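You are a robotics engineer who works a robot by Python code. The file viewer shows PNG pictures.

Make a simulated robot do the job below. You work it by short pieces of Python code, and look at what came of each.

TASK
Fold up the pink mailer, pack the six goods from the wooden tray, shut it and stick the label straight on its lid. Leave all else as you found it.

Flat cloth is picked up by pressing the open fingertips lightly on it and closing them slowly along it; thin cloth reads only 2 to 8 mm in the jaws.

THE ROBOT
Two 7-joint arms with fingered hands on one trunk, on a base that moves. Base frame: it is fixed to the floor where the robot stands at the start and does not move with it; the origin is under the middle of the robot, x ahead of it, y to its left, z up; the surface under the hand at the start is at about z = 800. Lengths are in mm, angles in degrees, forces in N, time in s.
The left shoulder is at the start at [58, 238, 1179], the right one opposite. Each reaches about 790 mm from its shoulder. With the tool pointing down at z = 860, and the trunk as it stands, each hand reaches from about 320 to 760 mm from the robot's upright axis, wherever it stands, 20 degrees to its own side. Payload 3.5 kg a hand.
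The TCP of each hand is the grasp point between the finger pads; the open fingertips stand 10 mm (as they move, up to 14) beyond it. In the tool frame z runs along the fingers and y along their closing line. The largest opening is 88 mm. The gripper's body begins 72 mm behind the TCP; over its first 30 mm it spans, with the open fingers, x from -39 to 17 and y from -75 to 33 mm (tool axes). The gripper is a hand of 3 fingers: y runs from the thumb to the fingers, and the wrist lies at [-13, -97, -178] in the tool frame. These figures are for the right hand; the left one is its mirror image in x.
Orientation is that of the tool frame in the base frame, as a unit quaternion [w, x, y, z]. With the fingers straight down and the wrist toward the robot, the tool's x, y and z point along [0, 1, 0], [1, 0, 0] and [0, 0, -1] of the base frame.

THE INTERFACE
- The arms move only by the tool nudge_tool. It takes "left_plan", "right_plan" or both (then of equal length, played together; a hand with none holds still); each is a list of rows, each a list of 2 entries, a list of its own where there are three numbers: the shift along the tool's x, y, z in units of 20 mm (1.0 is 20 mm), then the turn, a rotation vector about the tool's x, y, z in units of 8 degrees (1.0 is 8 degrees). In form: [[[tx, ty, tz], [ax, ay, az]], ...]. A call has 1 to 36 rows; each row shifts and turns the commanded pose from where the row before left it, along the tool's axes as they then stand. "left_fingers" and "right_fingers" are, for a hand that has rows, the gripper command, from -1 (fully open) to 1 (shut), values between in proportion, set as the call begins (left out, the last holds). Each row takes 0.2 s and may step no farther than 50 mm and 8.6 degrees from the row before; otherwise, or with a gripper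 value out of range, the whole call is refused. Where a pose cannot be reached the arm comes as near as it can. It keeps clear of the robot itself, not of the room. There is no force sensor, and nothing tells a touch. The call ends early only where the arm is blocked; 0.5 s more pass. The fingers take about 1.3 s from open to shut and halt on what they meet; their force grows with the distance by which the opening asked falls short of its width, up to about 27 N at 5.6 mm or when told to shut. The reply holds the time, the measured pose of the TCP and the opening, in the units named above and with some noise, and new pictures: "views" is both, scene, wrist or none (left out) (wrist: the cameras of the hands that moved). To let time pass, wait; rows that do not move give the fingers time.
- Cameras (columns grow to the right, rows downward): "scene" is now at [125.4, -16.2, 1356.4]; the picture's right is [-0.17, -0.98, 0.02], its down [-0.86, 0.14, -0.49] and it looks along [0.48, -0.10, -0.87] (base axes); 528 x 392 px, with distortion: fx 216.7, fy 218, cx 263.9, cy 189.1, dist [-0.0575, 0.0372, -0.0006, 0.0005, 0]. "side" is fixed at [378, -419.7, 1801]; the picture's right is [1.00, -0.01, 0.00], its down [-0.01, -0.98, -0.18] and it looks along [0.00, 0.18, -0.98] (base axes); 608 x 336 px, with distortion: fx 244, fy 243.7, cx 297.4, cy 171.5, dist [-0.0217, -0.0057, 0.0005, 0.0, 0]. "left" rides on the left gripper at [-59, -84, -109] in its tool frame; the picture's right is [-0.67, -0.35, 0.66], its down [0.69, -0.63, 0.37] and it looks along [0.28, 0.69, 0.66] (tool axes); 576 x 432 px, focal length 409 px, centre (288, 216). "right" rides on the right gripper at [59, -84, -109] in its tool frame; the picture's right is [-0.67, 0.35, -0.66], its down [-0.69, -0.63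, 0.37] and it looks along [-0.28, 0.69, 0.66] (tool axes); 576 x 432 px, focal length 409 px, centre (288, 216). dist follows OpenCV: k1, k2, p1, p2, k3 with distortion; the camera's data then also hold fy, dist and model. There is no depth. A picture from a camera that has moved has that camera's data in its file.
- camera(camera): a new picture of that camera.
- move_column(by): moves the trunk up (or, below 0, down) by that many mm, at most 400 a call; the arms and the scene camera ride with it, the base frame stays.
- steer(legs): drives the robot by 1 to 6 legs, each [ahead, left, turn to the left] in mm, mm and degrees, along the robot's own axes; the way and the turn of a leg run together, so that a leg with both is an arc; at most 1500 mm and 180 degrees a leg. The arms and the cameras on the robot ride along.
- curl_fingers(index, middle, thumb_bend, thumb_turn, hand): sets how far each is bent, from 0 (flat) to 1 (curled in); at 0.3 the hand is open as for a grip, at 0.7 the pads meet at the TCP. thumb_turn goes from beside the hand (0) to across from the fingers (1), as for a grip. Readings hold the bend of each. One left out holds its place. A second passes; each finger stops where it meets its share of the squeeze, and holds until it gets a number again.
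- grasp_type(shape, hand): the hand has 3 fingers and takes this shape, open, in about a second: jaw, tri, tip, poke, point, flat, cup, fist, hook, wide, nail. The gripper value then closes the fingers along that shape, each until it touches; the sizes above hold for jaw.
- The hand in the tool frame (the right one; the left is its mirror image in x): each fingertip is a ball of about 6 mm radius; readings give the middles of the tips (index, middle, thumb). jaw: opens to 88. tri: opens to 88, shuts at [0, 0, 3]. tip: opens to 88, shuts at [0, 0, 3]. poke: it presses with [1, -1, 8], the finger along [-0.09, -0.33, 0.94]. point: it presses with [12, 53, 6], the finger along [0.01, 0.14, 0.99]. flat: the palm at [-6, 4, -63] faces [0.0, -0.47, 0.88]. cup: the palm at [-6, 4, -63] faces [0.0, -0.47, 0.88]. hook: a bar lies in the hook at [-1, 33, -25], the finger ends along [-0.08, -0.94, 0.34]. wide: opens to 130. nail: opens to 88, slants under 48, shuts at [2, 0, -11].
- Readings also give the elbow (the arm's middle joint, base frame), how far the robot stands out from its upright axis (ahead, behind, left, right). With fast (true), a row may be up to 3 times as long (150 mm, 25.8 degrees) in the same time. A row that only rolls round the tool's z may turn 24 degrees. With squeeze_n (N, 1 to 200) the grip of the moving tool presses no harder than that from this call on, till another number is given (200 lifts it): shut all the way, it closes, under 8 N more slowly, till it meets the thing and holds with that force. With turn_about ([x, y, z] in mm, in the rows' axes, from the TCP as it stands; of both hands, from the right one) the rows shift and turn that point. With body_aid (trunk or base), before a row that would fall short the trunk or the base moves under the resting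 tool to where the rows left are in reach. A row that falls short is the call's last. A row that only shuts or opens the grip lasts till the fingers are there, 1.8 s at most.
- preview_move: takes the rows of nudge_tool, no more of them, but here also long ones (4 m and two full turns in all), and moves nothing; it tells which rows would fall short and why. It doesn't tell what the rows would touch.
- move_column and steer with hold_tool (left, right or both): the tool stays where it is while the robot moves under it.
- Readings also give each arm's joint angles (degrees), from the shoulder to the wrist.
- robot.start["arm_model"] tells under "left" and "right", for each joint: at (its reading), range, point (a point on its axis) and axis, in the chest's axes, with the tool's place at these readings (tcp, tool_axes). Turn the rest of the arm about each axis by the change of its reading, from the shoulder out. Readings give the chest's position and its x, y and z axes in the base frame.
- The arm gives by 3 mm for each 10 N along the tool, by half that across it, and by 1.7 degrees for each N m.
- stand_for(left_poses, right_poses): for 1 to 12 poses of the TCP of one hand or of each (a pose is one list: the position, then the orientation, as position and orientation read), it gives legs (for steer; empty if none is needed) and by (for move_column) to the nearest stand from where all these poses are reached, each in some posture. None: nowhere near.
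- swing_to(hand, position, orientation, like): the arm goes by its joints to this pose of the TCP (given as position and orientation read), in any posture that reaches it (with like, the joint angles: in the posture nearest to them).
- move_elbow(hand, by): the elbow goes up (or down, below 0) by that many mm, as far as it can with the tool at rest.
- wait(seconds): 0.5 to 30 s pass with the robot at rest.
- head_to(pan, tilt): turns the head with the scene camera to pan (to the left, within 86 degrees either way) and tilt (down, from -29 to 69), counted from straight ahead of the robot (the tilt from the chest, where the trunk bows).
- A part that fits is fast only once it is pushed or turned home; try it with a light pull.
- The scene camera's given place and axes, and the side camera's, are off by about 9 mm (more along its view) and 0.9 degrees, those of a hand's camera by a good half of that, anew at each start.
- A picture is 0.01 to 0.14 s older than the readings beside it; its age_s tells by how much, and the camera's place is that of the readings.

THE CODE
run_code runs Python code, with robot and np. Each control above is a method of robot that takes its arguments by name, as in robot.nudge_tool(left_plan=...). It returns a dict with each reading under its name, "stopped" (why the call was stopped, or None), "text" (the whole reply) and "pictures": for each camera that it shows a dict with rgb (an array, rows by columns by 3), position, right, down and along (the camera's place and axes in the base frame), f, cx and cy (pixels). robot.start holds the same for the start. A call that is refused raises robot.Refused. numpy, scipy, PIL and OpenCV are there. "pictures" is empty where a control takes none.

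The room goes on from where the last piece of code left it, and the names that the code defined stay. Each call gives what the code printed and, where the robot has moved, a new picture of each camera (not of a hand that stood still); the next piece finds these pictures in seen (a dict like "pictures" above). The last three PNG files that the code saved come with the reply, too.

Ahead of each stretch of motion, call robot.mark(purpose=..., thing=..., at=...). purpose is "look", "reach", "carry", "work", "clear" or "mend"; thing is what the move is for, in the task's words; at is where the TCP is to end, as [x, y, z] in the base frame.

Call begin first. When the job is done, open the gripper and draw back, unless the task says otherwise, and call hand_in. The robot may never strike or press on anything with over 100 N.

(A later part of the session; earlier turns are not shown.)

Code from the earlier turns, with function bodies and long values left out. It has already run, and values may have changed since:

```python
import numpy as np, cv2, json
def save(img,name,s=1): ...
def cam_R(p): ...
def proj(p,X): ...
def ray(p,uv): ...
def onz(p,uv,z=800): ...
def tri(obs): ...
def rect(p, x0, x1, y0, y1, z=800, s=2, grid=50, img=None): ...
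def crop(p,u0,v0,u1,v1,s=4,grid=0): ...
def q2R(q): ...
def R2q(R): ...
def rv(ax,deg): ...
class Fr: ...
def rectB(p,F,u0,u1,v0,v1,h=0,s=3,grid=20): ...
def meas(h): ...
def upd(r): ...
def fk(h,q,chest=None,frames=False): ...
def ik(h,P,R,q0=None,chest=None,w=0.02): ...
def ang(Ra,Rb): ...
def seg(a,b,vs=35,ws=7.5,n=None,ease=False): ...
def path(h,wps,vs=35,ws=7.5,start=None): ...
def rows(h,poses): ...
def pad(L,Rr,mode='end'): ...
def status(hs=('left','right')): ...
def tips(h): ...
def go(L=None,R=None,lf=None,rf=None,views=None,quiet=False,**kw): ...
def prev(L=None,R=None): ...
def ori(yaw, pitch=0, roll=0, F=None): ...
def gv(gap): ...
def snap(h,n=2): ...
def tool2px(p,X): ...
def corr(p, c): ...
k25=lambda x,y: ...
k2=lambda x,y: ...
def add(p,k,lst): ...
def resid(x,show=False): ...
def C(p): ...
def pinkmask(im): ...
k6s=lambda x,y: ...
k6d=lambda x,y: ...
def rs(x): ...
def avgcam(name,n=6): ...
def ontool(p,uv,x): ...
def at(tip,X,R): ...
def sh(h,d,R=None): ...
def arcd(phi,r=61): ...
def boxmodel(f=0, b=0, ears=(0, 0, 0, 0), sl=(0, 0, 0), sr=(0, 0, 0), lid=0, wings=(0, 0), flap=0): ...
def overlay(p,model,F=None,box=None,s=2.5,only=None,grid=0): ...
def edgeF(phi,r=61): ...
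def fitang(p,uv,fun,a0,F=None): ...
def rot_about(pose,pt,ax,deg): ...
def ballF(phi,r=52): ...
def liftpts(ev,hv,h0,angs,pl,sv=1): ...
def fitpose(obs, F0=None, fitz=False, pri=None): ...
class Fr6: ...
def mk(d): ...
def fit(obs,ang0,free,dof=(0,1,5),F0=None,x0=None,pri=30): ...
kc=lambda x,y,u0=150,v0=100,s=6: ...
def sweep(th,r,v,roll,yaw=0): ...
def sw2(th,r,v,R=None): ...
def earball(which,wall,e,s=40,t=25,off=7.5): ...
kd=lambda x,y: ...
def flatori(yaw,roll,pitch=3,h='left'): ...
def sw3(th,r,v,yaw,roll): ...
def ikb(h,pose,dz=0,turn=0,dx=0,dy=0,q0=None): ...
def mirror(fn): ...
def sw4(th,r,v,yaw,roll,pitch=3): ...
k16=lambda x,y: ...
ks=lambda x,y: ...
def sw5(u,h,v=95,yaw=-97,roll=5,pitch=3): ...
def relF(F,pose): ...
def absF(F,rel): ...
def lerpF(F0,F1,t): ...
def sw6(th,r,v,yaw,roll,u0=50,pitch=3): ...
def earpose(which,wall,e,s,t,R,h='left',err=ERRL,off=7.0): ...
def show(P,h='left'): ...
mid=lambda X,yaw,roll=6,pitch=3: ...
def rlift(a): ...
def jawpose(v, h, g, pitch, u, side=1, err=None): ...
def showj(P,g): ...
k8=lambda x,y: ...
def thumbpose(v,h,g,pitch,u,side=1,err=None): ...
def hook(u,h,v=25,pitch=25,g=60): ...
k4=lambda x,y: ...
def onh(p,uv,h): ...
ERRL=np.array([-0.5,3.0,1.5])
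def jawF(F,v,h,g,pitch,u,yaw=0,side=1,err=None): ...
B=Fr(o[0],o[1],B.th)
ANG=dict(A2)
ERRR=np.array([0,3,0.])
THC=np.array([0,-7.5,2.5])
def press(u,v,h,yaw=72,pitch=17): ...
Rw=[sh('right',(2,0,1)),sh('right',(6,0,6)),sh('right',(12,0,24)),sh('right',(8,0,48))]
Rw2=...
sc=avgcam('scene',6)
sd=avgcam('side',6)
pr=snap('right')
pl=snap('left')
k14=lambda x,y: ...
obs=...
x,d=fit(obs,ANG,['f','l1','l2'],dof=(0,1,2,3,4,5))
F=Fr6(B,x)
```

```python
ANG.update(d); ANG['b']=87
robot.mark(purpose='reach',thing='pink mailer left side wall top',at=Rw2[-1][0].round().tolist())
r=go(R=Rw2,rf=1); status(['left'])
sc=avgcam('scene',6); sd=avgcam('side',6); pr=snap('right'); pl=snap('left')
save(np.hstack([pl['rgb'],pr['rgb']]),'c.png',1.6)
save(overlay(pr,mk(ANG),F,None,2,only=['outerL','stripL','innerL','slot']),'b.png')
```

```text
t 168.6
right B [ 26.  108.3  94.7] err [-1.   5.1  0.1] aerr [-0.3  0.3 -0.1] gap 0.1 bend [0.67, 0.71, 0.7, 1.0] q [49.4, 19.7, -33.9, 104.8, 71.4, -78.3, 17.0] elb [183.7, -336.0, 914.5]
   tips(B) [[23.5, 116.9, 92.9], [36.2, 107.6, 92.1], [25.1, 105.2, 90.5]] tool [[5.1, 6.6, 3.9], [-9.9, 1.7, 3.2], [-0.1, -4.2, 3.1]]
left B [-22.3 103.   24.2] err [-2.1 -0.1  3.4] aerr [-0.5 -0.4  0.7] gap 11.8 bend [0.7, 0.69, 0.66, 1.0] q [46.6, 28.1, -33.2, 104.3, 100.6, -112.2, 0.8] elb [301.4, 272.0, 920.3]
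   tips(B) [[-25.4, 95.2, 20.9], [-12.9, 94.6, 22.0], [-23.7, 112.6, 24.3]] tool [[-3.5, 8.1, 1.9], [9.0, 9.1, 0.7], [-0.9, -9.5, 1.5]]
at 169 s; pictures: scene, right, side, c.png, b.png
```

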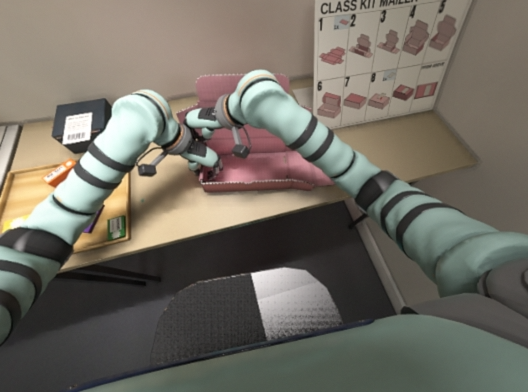

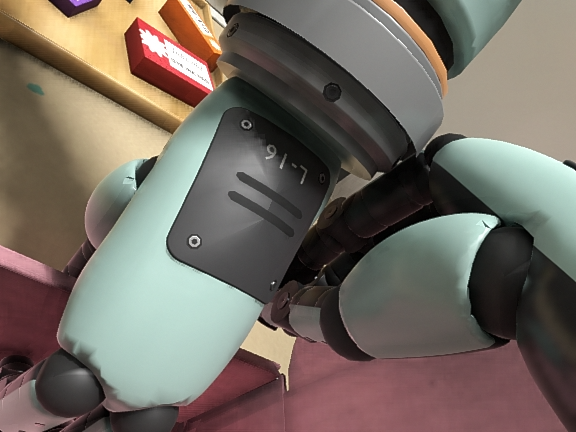

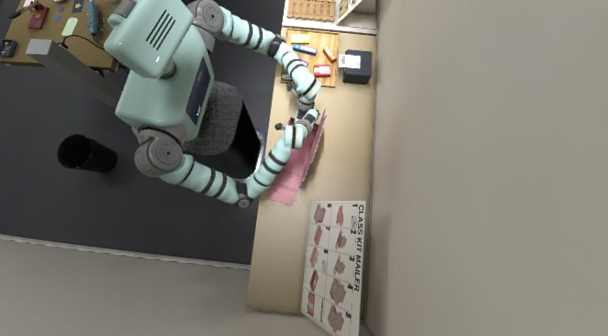

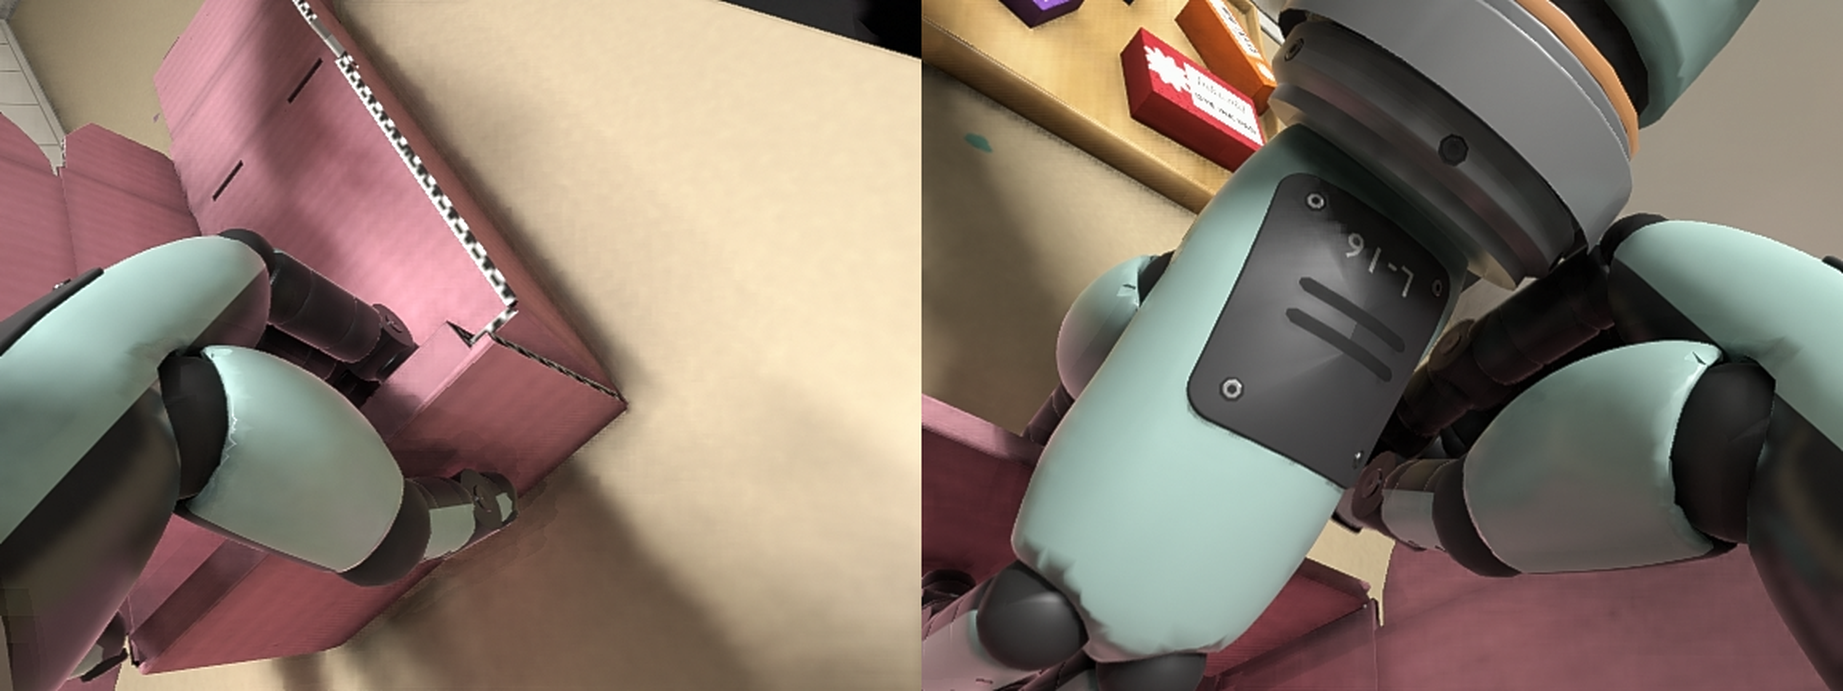

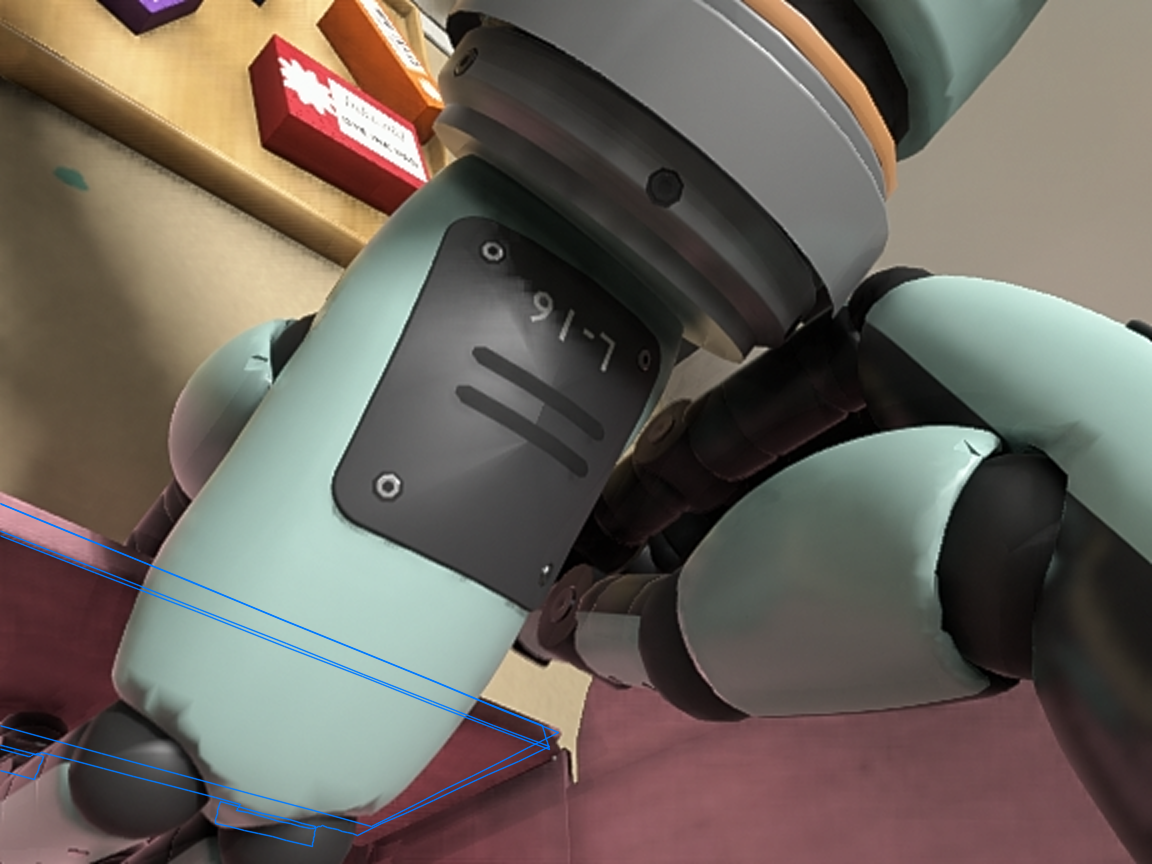

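```python
P=path('right',[(*sh('right',(7,-4,-8)),12),(*sh('right',(7,-4,-16)),8),(*sh('right',(7,-4,-21)),3)])
robot.mark(purpose='work',thing='pink mailer left side wall top',at=P[-1][0].round().tolist())
r=go(R=P); status(['left'])
pr=snap('right'); pl=snap('left')
save(np.hstack([pl['rgb'],pr['rgb']]),'c.png',1.6)
save(crop(pl,240,160,400,280,6),'b.png')
```

```text
t 170.0
right B [ 33.2 102.3  75.1] err [-0.8  3.2  1.5] aerr [-0.4 -0.1 -0.1] gap 0.1 bend [0.71, 0.72, 0.7, 1.0] q [47.4, 20.0, -34.0, 102.8, 70.5, -75.3, 12.7] elb [175.8, -338.6, 908.0]
   tips(B) [[30.0, 105.9, 73.7], [41.8, 100.9, 72.6], [35.3, 105.0, 76.4]] tool [[4.1, 2.0, 2.0], [-8.6, 0.6, 2.8], [-1.2, 3.5, -0.3]]
left B [-22.2 103.   24.2] err [-2.  -0.1  3.4] aerr [-0.4 -0.2  0.5] gap 11.8 bend [0.7, 0.69, 0.66, 1.0] q [46.8, 28.1, -33.3, 103.9, 101.0, -112.3, 0.9] elb [301.9, 275.4, 922.1]
   tips(B) [[-25.3, 95.2, 20.9], [-12.8, 94.5, 22.0], [-23.5, 112.5, 24.3]] tool [[-3.5, 8.1, 1.9], [9.0, 9.1, 0.7], [-0.9, -9.5, 1.5]]
at 170 s; pictures: scene, right, side, c.png, b.png
```

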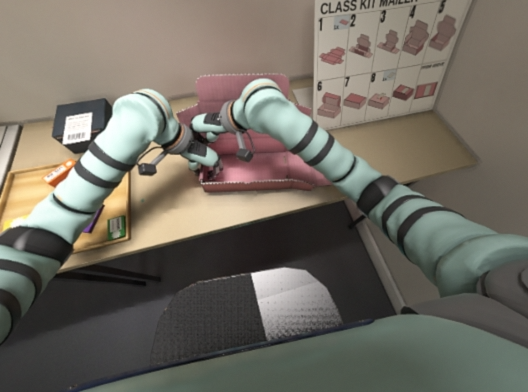

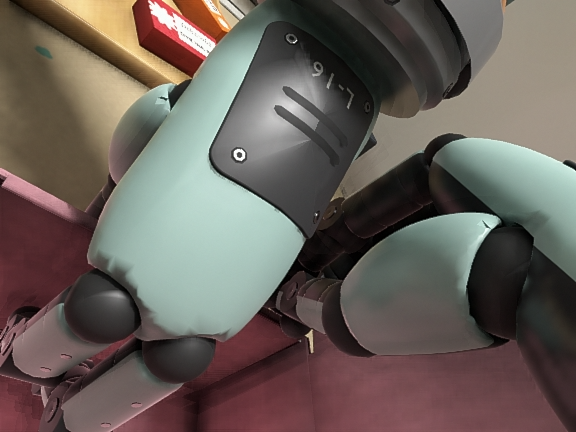

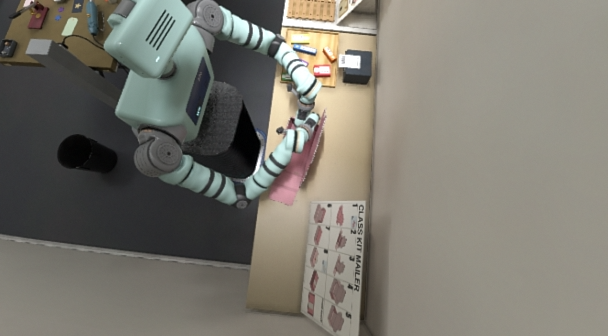

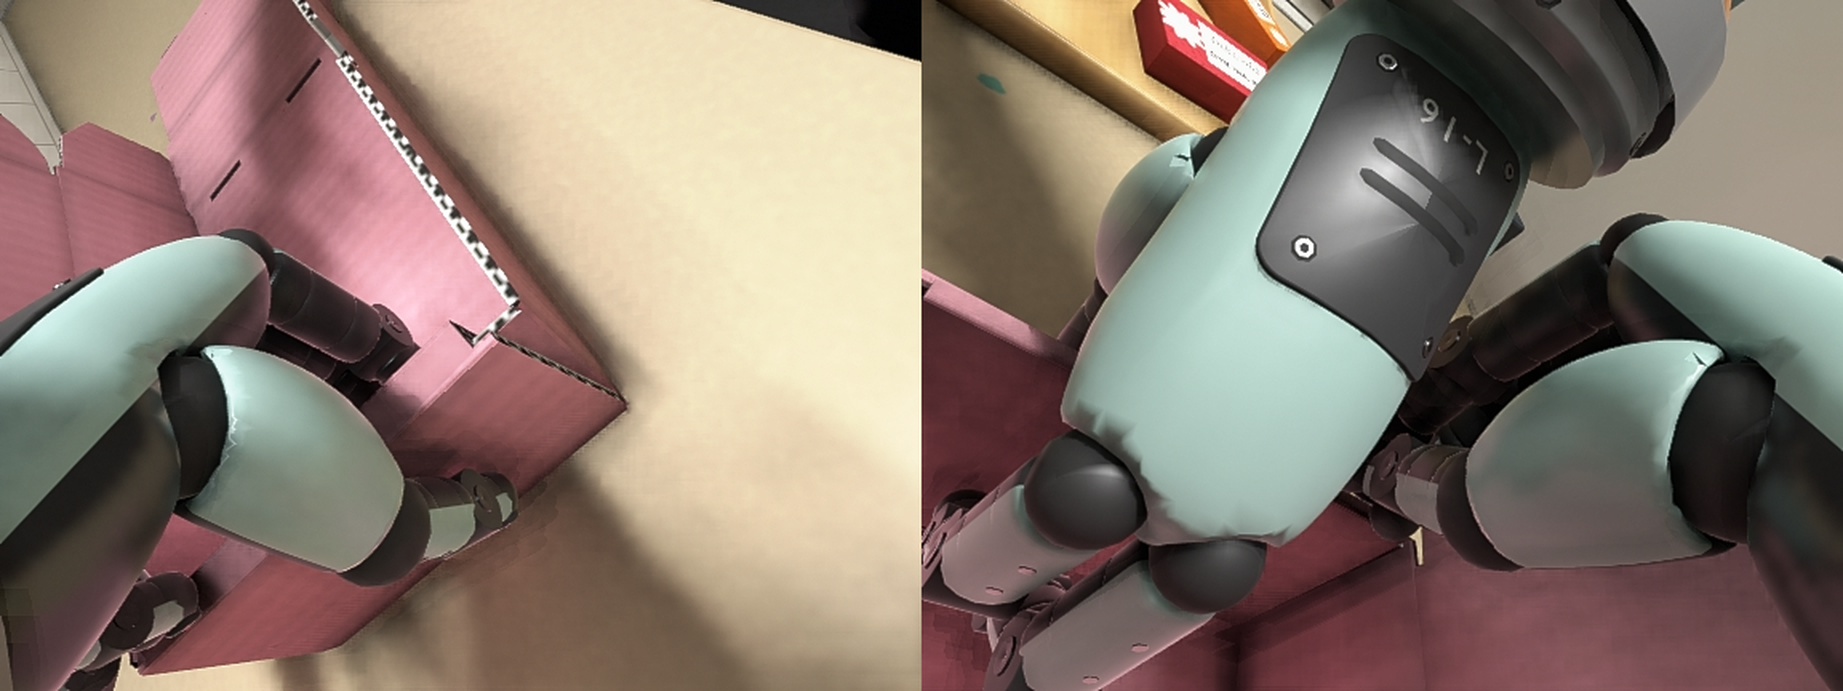

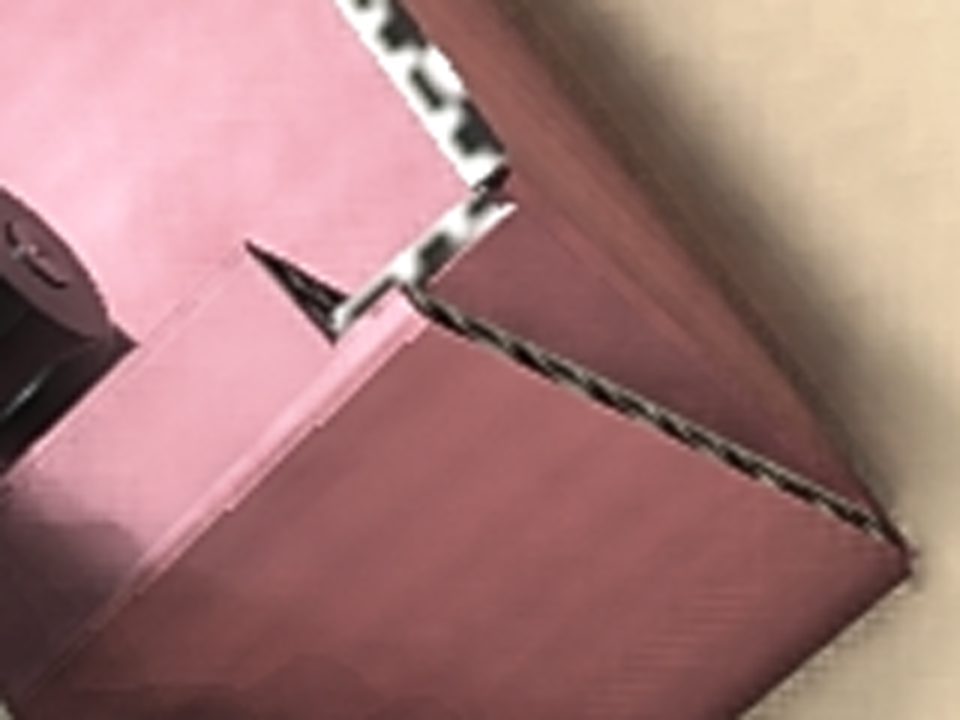

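```python
pl0=pl
P=path('right',[(*sh('right',(0,-1,-5)),2)])
robot.mark(purpose='work',thing='pink mailer left side wall top',at=P[-1][0].round().tolist())
r=go(R=P); status(['left']); print(r['text'][:300])
pr=snap('right'); pl=snap('left')
save(np.hstack([pl['rgb'],pr['rgb']]),'c.png',1.6)
save(np.hstack([crop(pl0,250,170,350,250,8),crop(pl,250,170,350,250,8)]),'b.png')
```

```text
t 171.1
right B [ 34.5 101.2  71.5] err [0.5 3.  2.9] aerr [-0.3 -0.2 -0.2] gap 0.1 bend [0.72, 0.74, 0.7, 1.0] q [47.0, 20.0, -34.0, 102.4, 70.3, -74.5, 11.7] elb [171.8, -339.9, 905.3]
   tips(B) [[27.4, 105.2, 70.3], [41.9, 93.9, 69.8], [37.5, 111.6, 76.8]] tool [[8.0, 1.2, 1.6], [-9.3, -4.9, 0.3], [0.4, 11.9, -1.9]]
left B [-22.1 103.   24.1] err [-1.9 -0.1  3.3] aerr [-0.4 -0.2  0.5] gap 11.8 bend [0.7, 0.69, 0.66, 1.0] q [46.9, 28.0, -33.3, 103.7, 101.0, -112.3, 0.8] elb [301.9, 275.4, 922.1]
   tips(B) [[-25.2, 95.2, 20.8], [-12.7, 94.6, 21.9], [-23.4, 112.6, 24.2]] tool [[-3.5, 8.1, 1.9], [9.0, 9.1, 0.7], [-0.9, -9.5, 1.5]]
time: 171.1
left_position: [402.3, -23.9, 824.1]
left_orientation: [-0.084, 0.987, -0.138, 0.013]
left_finger_gap: 11.8
left_shape: jaw
left_bend: [0.7, 0.69, 0.66, 1.0]
left_fingertips: [[-3.5, 8.1, 1.9], [9.0, 9.1, 0.7], [-0.9, -9.5, 1.5]]
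left_joint angles: [46.9, 28.0, -33.3, 103.7, 101.0, -112.
at 171 s; pictures: scene, right, side, c.png, b.png
```

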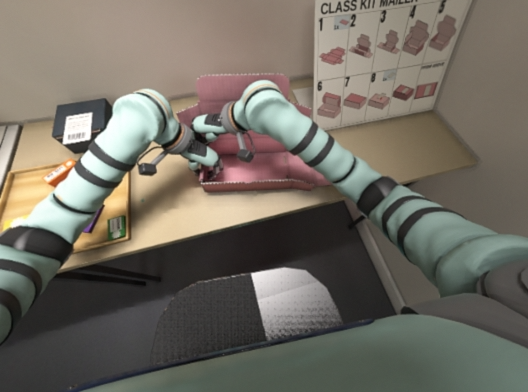

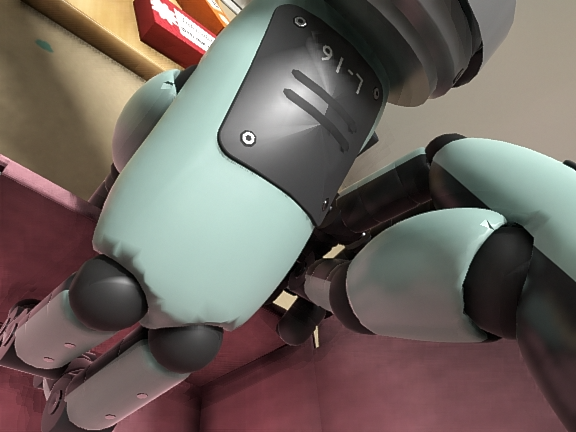

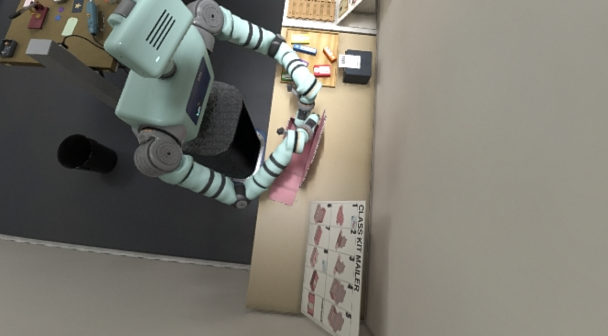

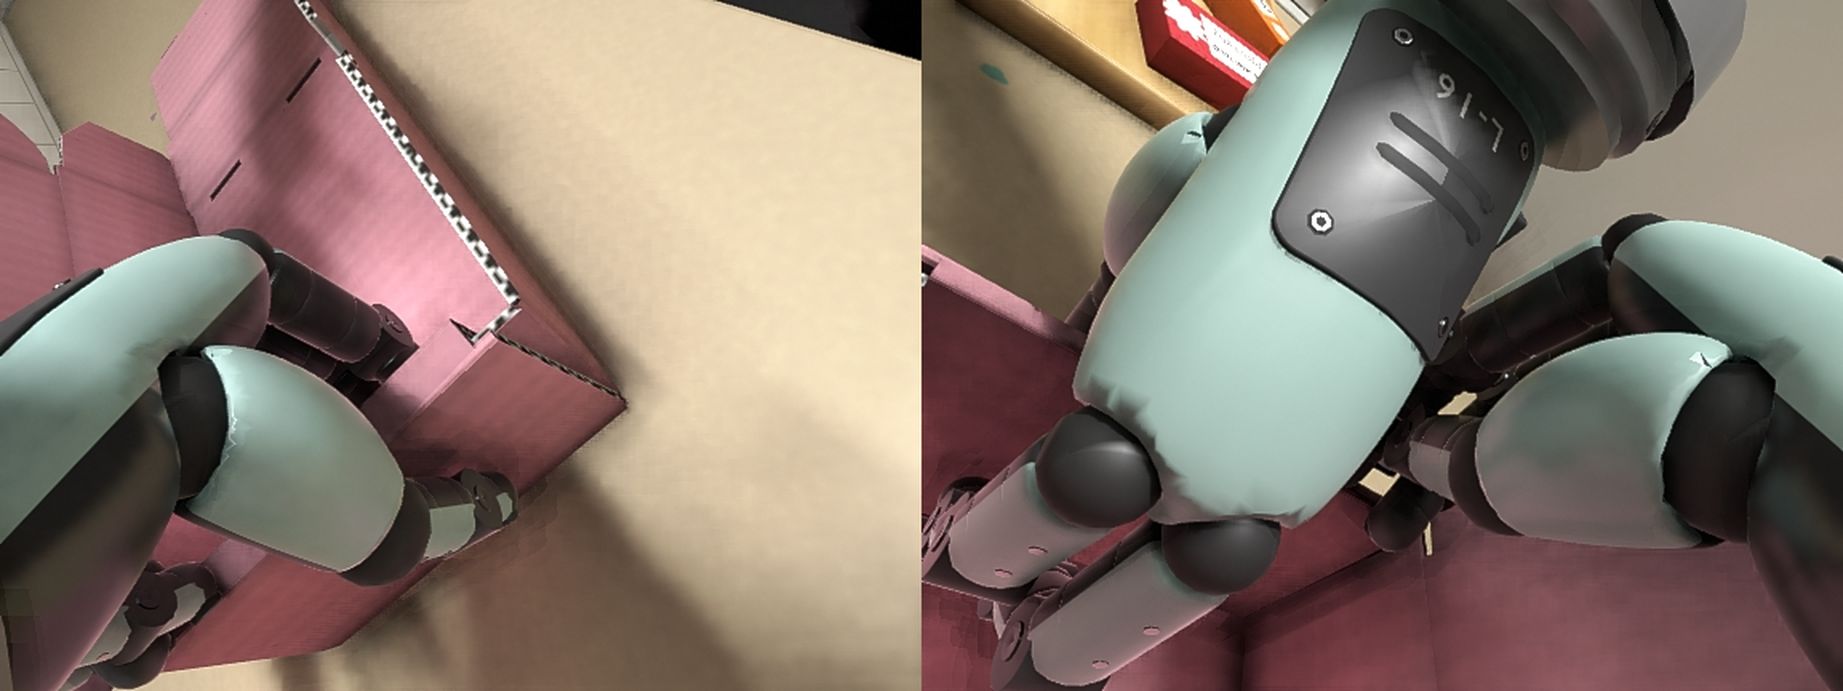

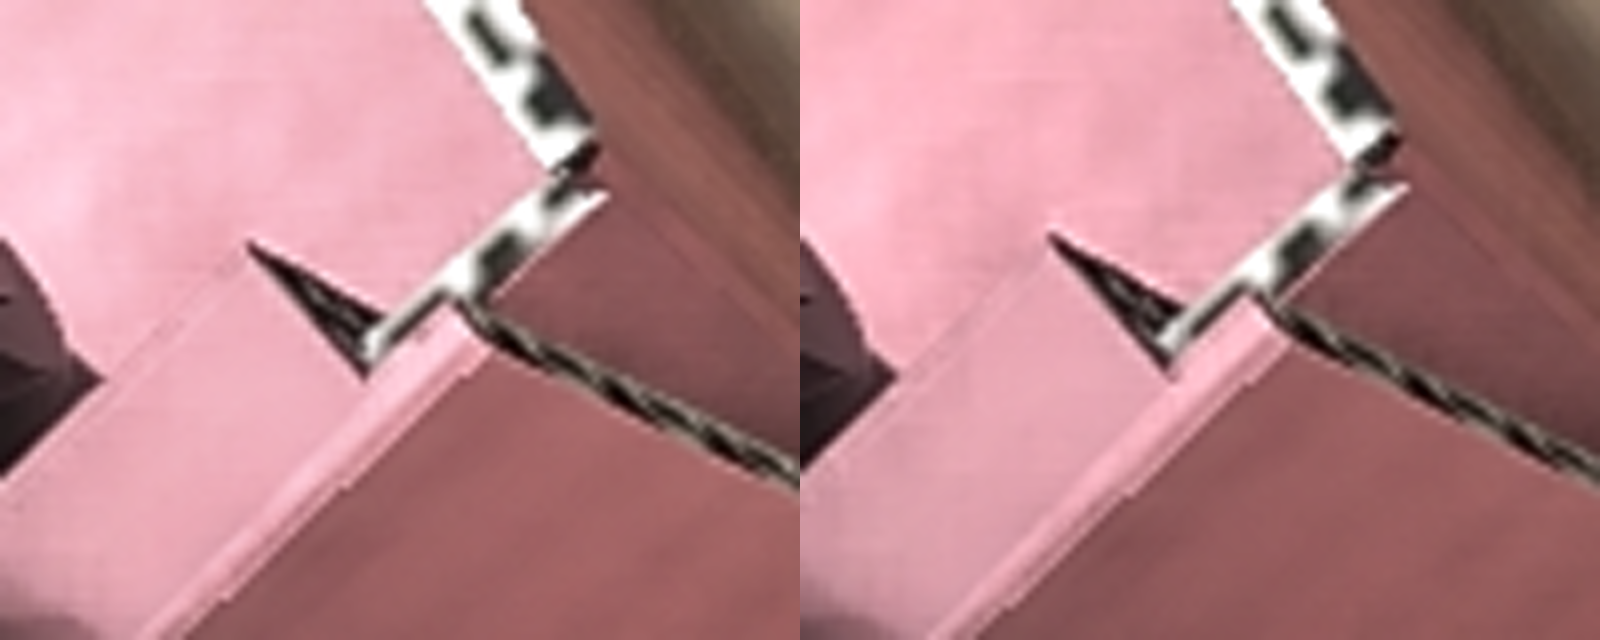

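```python
pr=snap('right',8)
def gam(im,g=0.55,gain=1.0): return (255*np.clip(gain*(im/255.),0,1)**g).astype(np.uint8)
q=dict(pr); q['rgb']=gam(pr['rgb'],0.7,2.5)
save(crop(q,0,280,340,432,4),'a.png')
save(overlay(q,mk(ANG),F,(0,280,340,432),4,only=['floor','innerL','slot']),'b.png')
q2=dict(pr); q2['rgb']=gam(pr['rgb'],0.8,1.2)
save(crop(q2,0,130,120,230,8),'c.png')
```

```text
at 173 s; pictures: a.png, b.png, c.png
```

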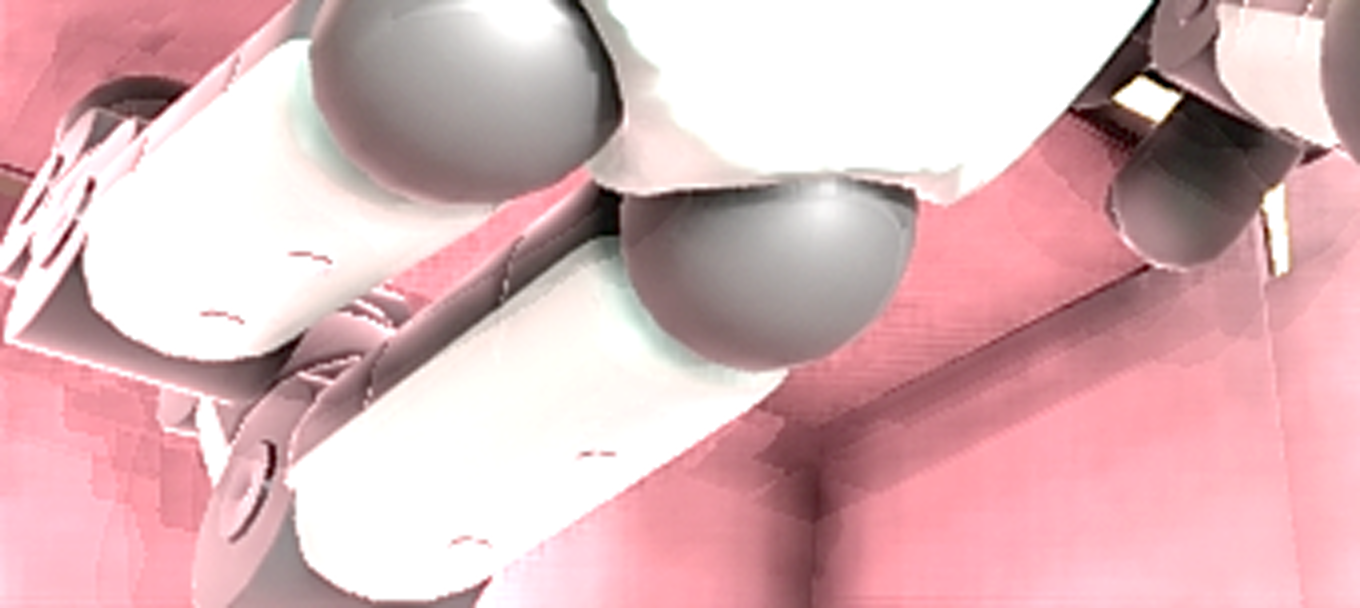

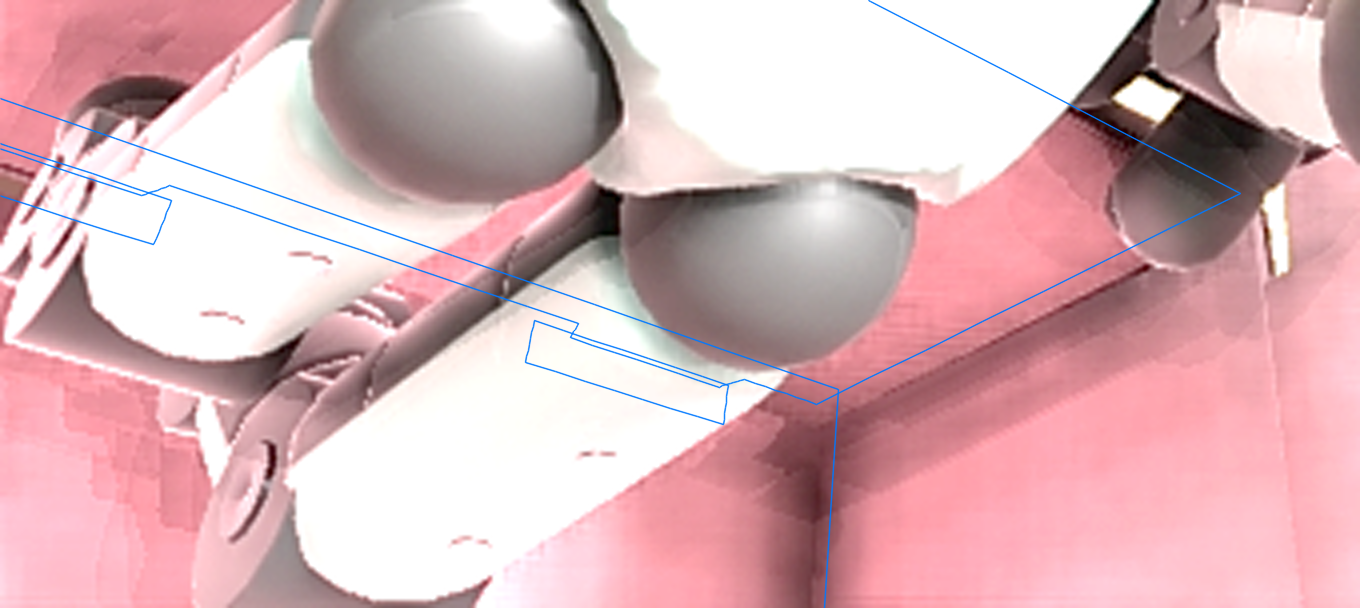

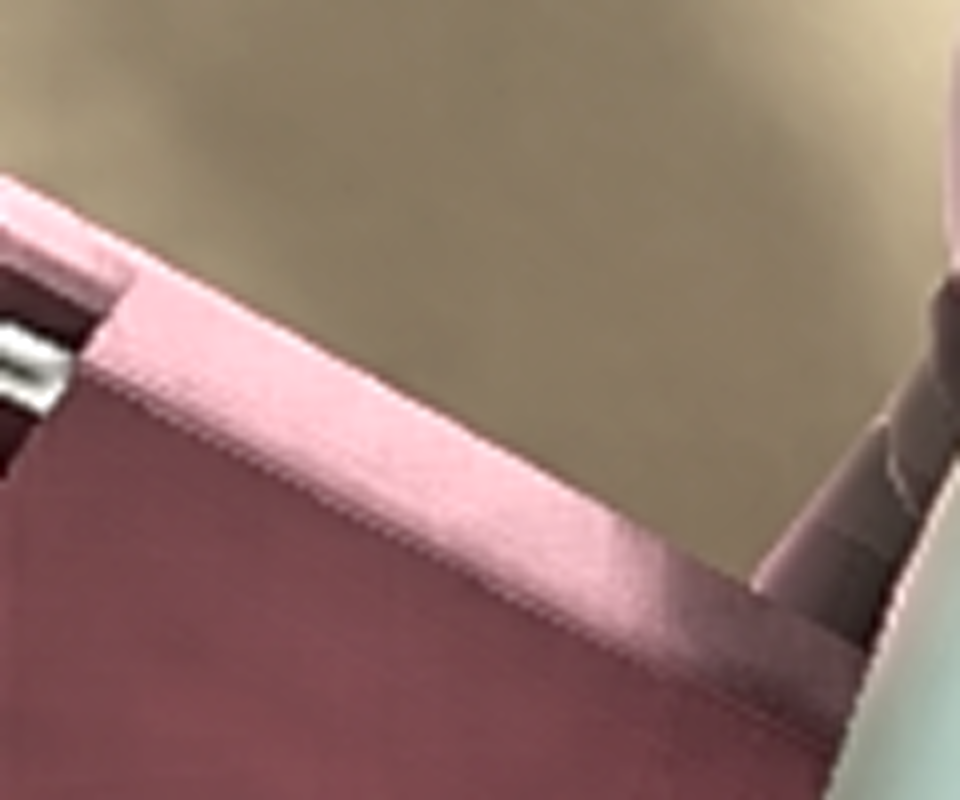

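```python
pl=snap('left',4)
def kk(u0,v0,s): return lambda x,y:(u0+(x+.5)/s-.5,v0+(y+.5)/s-.5)
a=kk(0,130,8); b=kk(250,170,8)
for nm,ur,ul in[('inner corner',a(82,348),b(250,233)),('outer end',a(135,272),b(370,376))]:
    X=tri([(C(pr),ur),(C(pl),ul)]); print(nm,X, F.inv(X[0] if isinstance(X,tuple) else X).round(1))
save(crop(pl,250,170,350,250,10),'b.png')
save(crop(pl,60,340,170,432,9),'a.png')
```

```text
inner corner (array([371.02433415, -16.81145662, 865.09218305]), [array([0.3, 0.1]), array([ 0.2, -0.2])]) [-54.3 101.1  65.9]
outer end (array([373.0122416 , -10.89332723, 862.46120632]), [array([0., 0.]), array([ 0., -0.])]) [-54.2 107.4  63.3]
at 175 s; pictures: b.png, a.png
```

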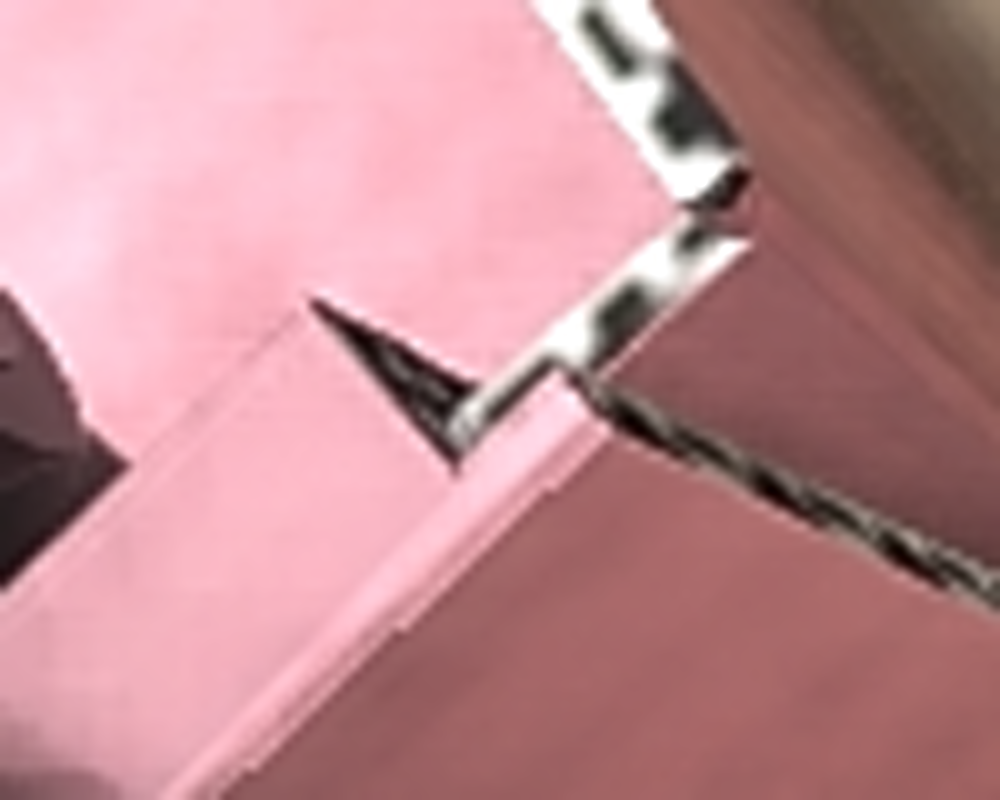

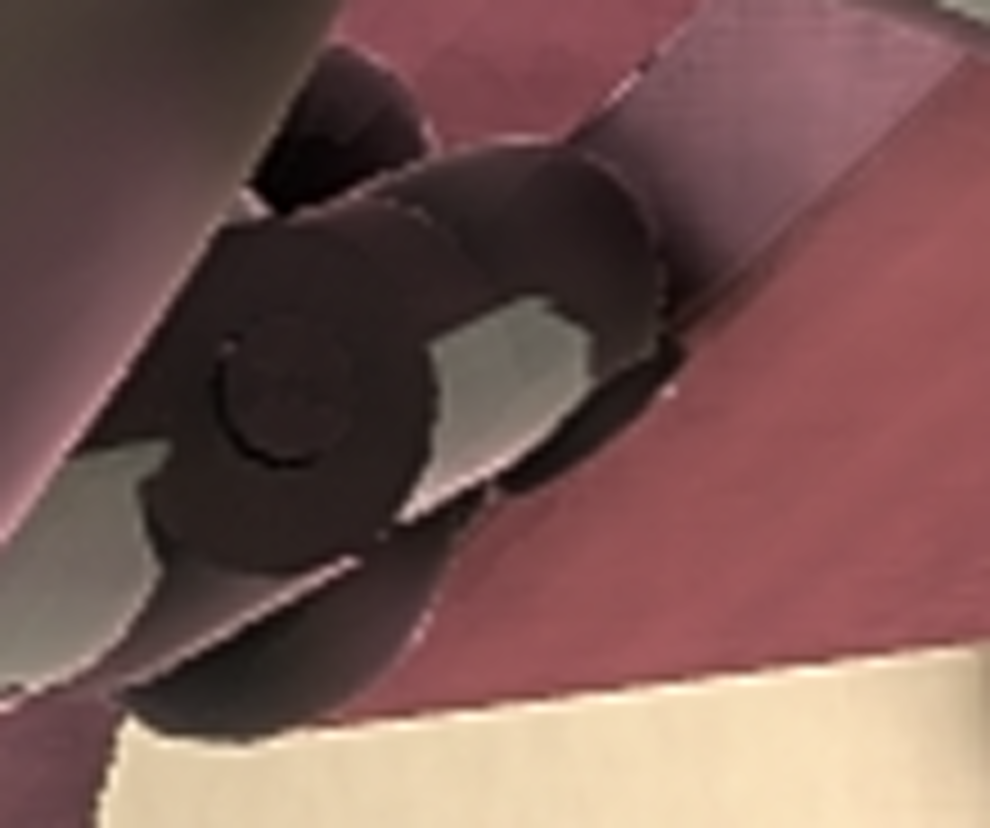

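```python
robot.mark(purpose='mend',thing='pink mailer left side wall top',at=press(33,102,72)[0].round().tolist())
r=go(R=path('right',[(*sh('right',(0,-3,17)),12)]),quiet=True)
r=upd(robot.grasp_type(shape='poke',hand='right')); status(['right'])
pr=snap('right'); pl=snap('left')
save(np.hstack([pl['rgb'],pr['rgb']]),'c.png',1.6)
```

```text
right B [32.7 98.2 84.5] err [-1.2  3.  -1.1] aerr [-0.3 -0.   0.2] gap 0.1 bend [0.7, 0.9, 1.0, 0.95] q [48.3, 21.1, -33.6, 104.1, 72.2, -76.4, 13.8] elb [181.5, -345.2, 914.5]
   tips(B) [[32.9, 101.3, 82.0], [35.6, 83.4, 117.7], [21.7, 92.9, 116.5]] tool [[0.8, 2.2, 3.3], [-7.3, -3.1, -35.6], [8.9, 1.2, -33.1]]
at 178 s; pictures: scene, right, left, side, c.png
```

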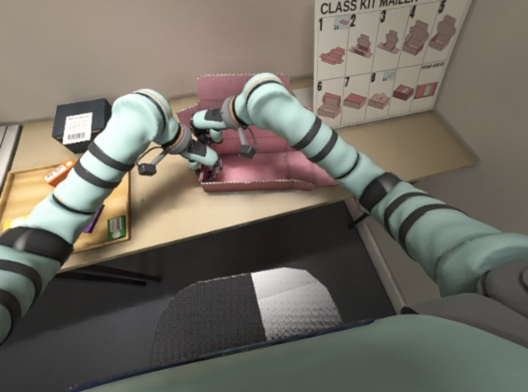

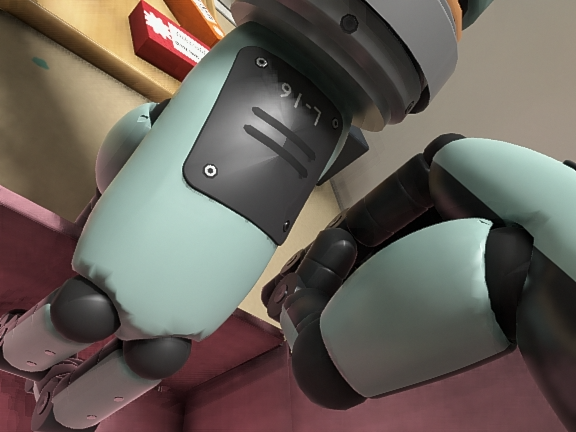

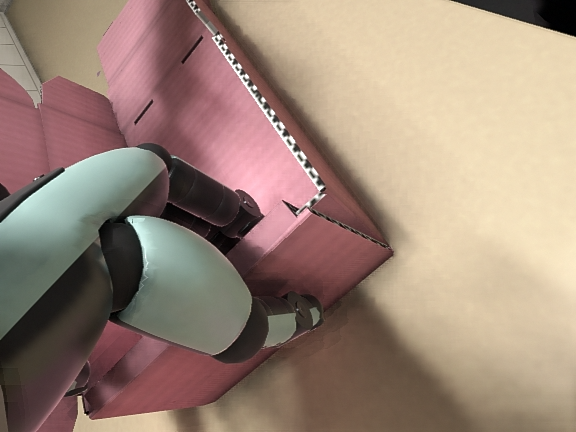

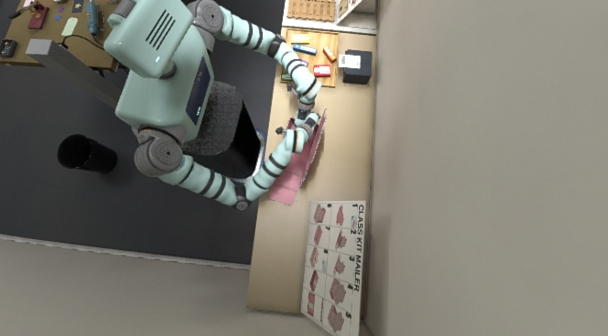

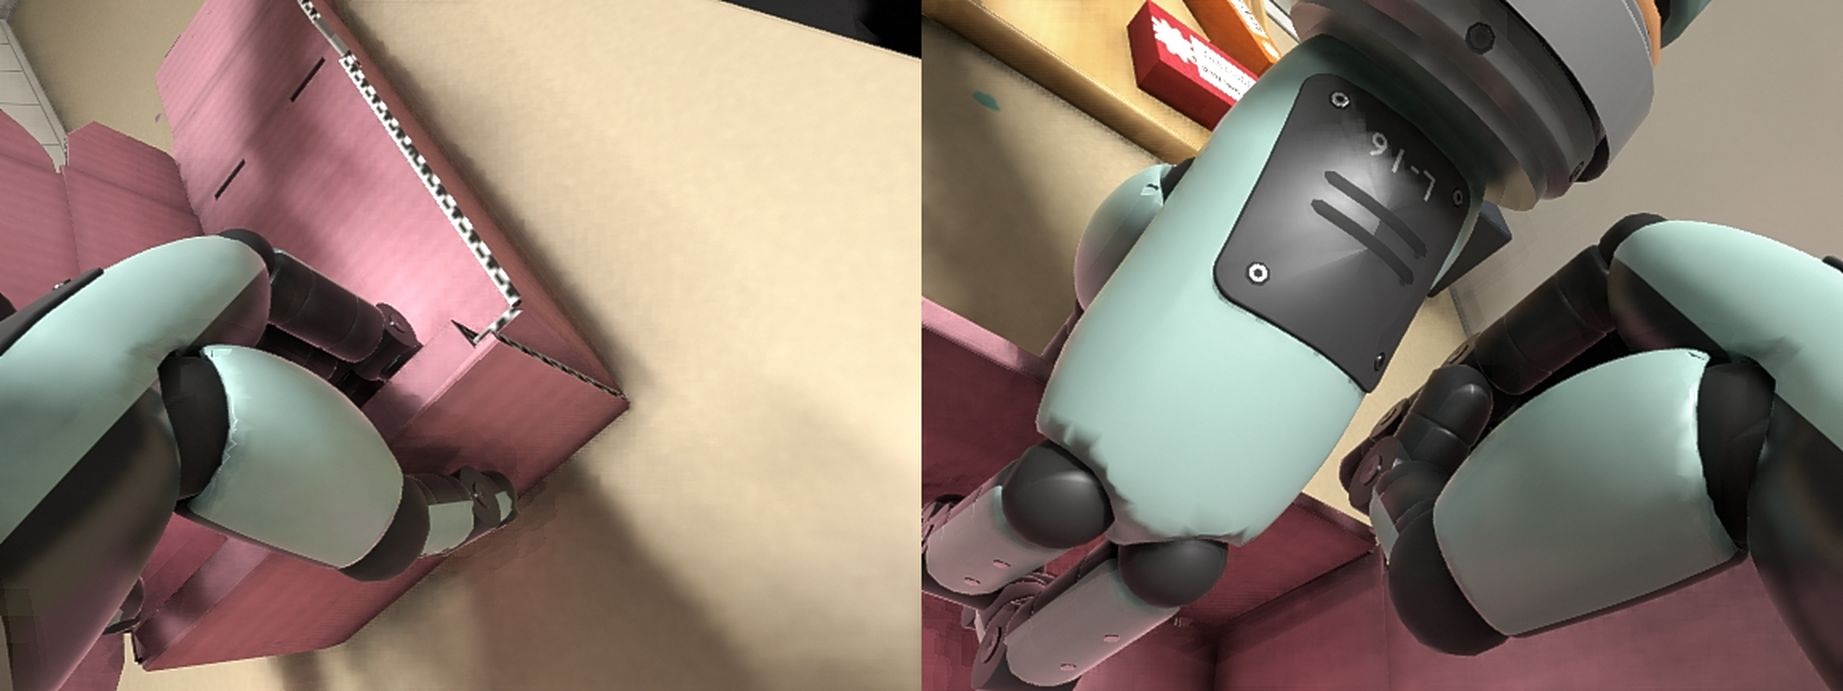

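```python
P=path('right',[(*sh('right',(-2,0.7,-8)),8),(*sh('right',(-2,0.7,-15)),2.5)])
robot.mark(purpose='work',thing='pink mailer left side wall top',at=P[-1][0].round().tolist())
pl0=pl
r=go(R=P); status(['left'])
pr=snap('right'); pl=snap('left')
save(np.hstack([pl['rgb'],pr['rgb']]),'c.png',1.6)
save(np.hstack([crop(pl0,250,170,350,250,8),crop(pl,250,170,350,250,8)]),'b.png')
```

```text
t 179.1
right B [30.6 97.7 73.9] err [-1.4  1.8  3.3] aerr [-0.2 -0.1  0.2] gap 0.1 bend [0.71, 0.93, 1.0, 1.0] q [46.5, 20.0, -33.3, 103.6, 70.8, -75.7, 11.9] elb [170.7, -339.3, 905.5]
   tips(B) [[28.7, 97.9, 71.8], [33.8, 81.4, 110.2], [21.5, 86.8, 106.0]] tool [[1.9, -1.0, 1.9], [-8.1, -3.4, -38.9], [5.2, -3.2, -34.5]]
left B [-21.7 102.9  24.9] err [-1.6 -0.2  4.1] aerr [-0.5 -0.1  0.6] gap 8.9 bend [0.69, 0.68, 0.67, 1.0] q [47.0, 28.1, -33.2, 103.8, 101.1, -112.4, 0.9] elb [303.1, 274.9, 920.3]
   tips(B) [[-26.4, 95.0, 20.4], [-12.0, 94.1, 20.8], [-23.1, 111.5, 24.3]] tool [[-5.0, 8.3, 3.1], [9.3, 9.8, 2.5], [-1.0, -8.4, 2.0]]
at 179 s; pictures: scene, right, side, c.png, b.png
```

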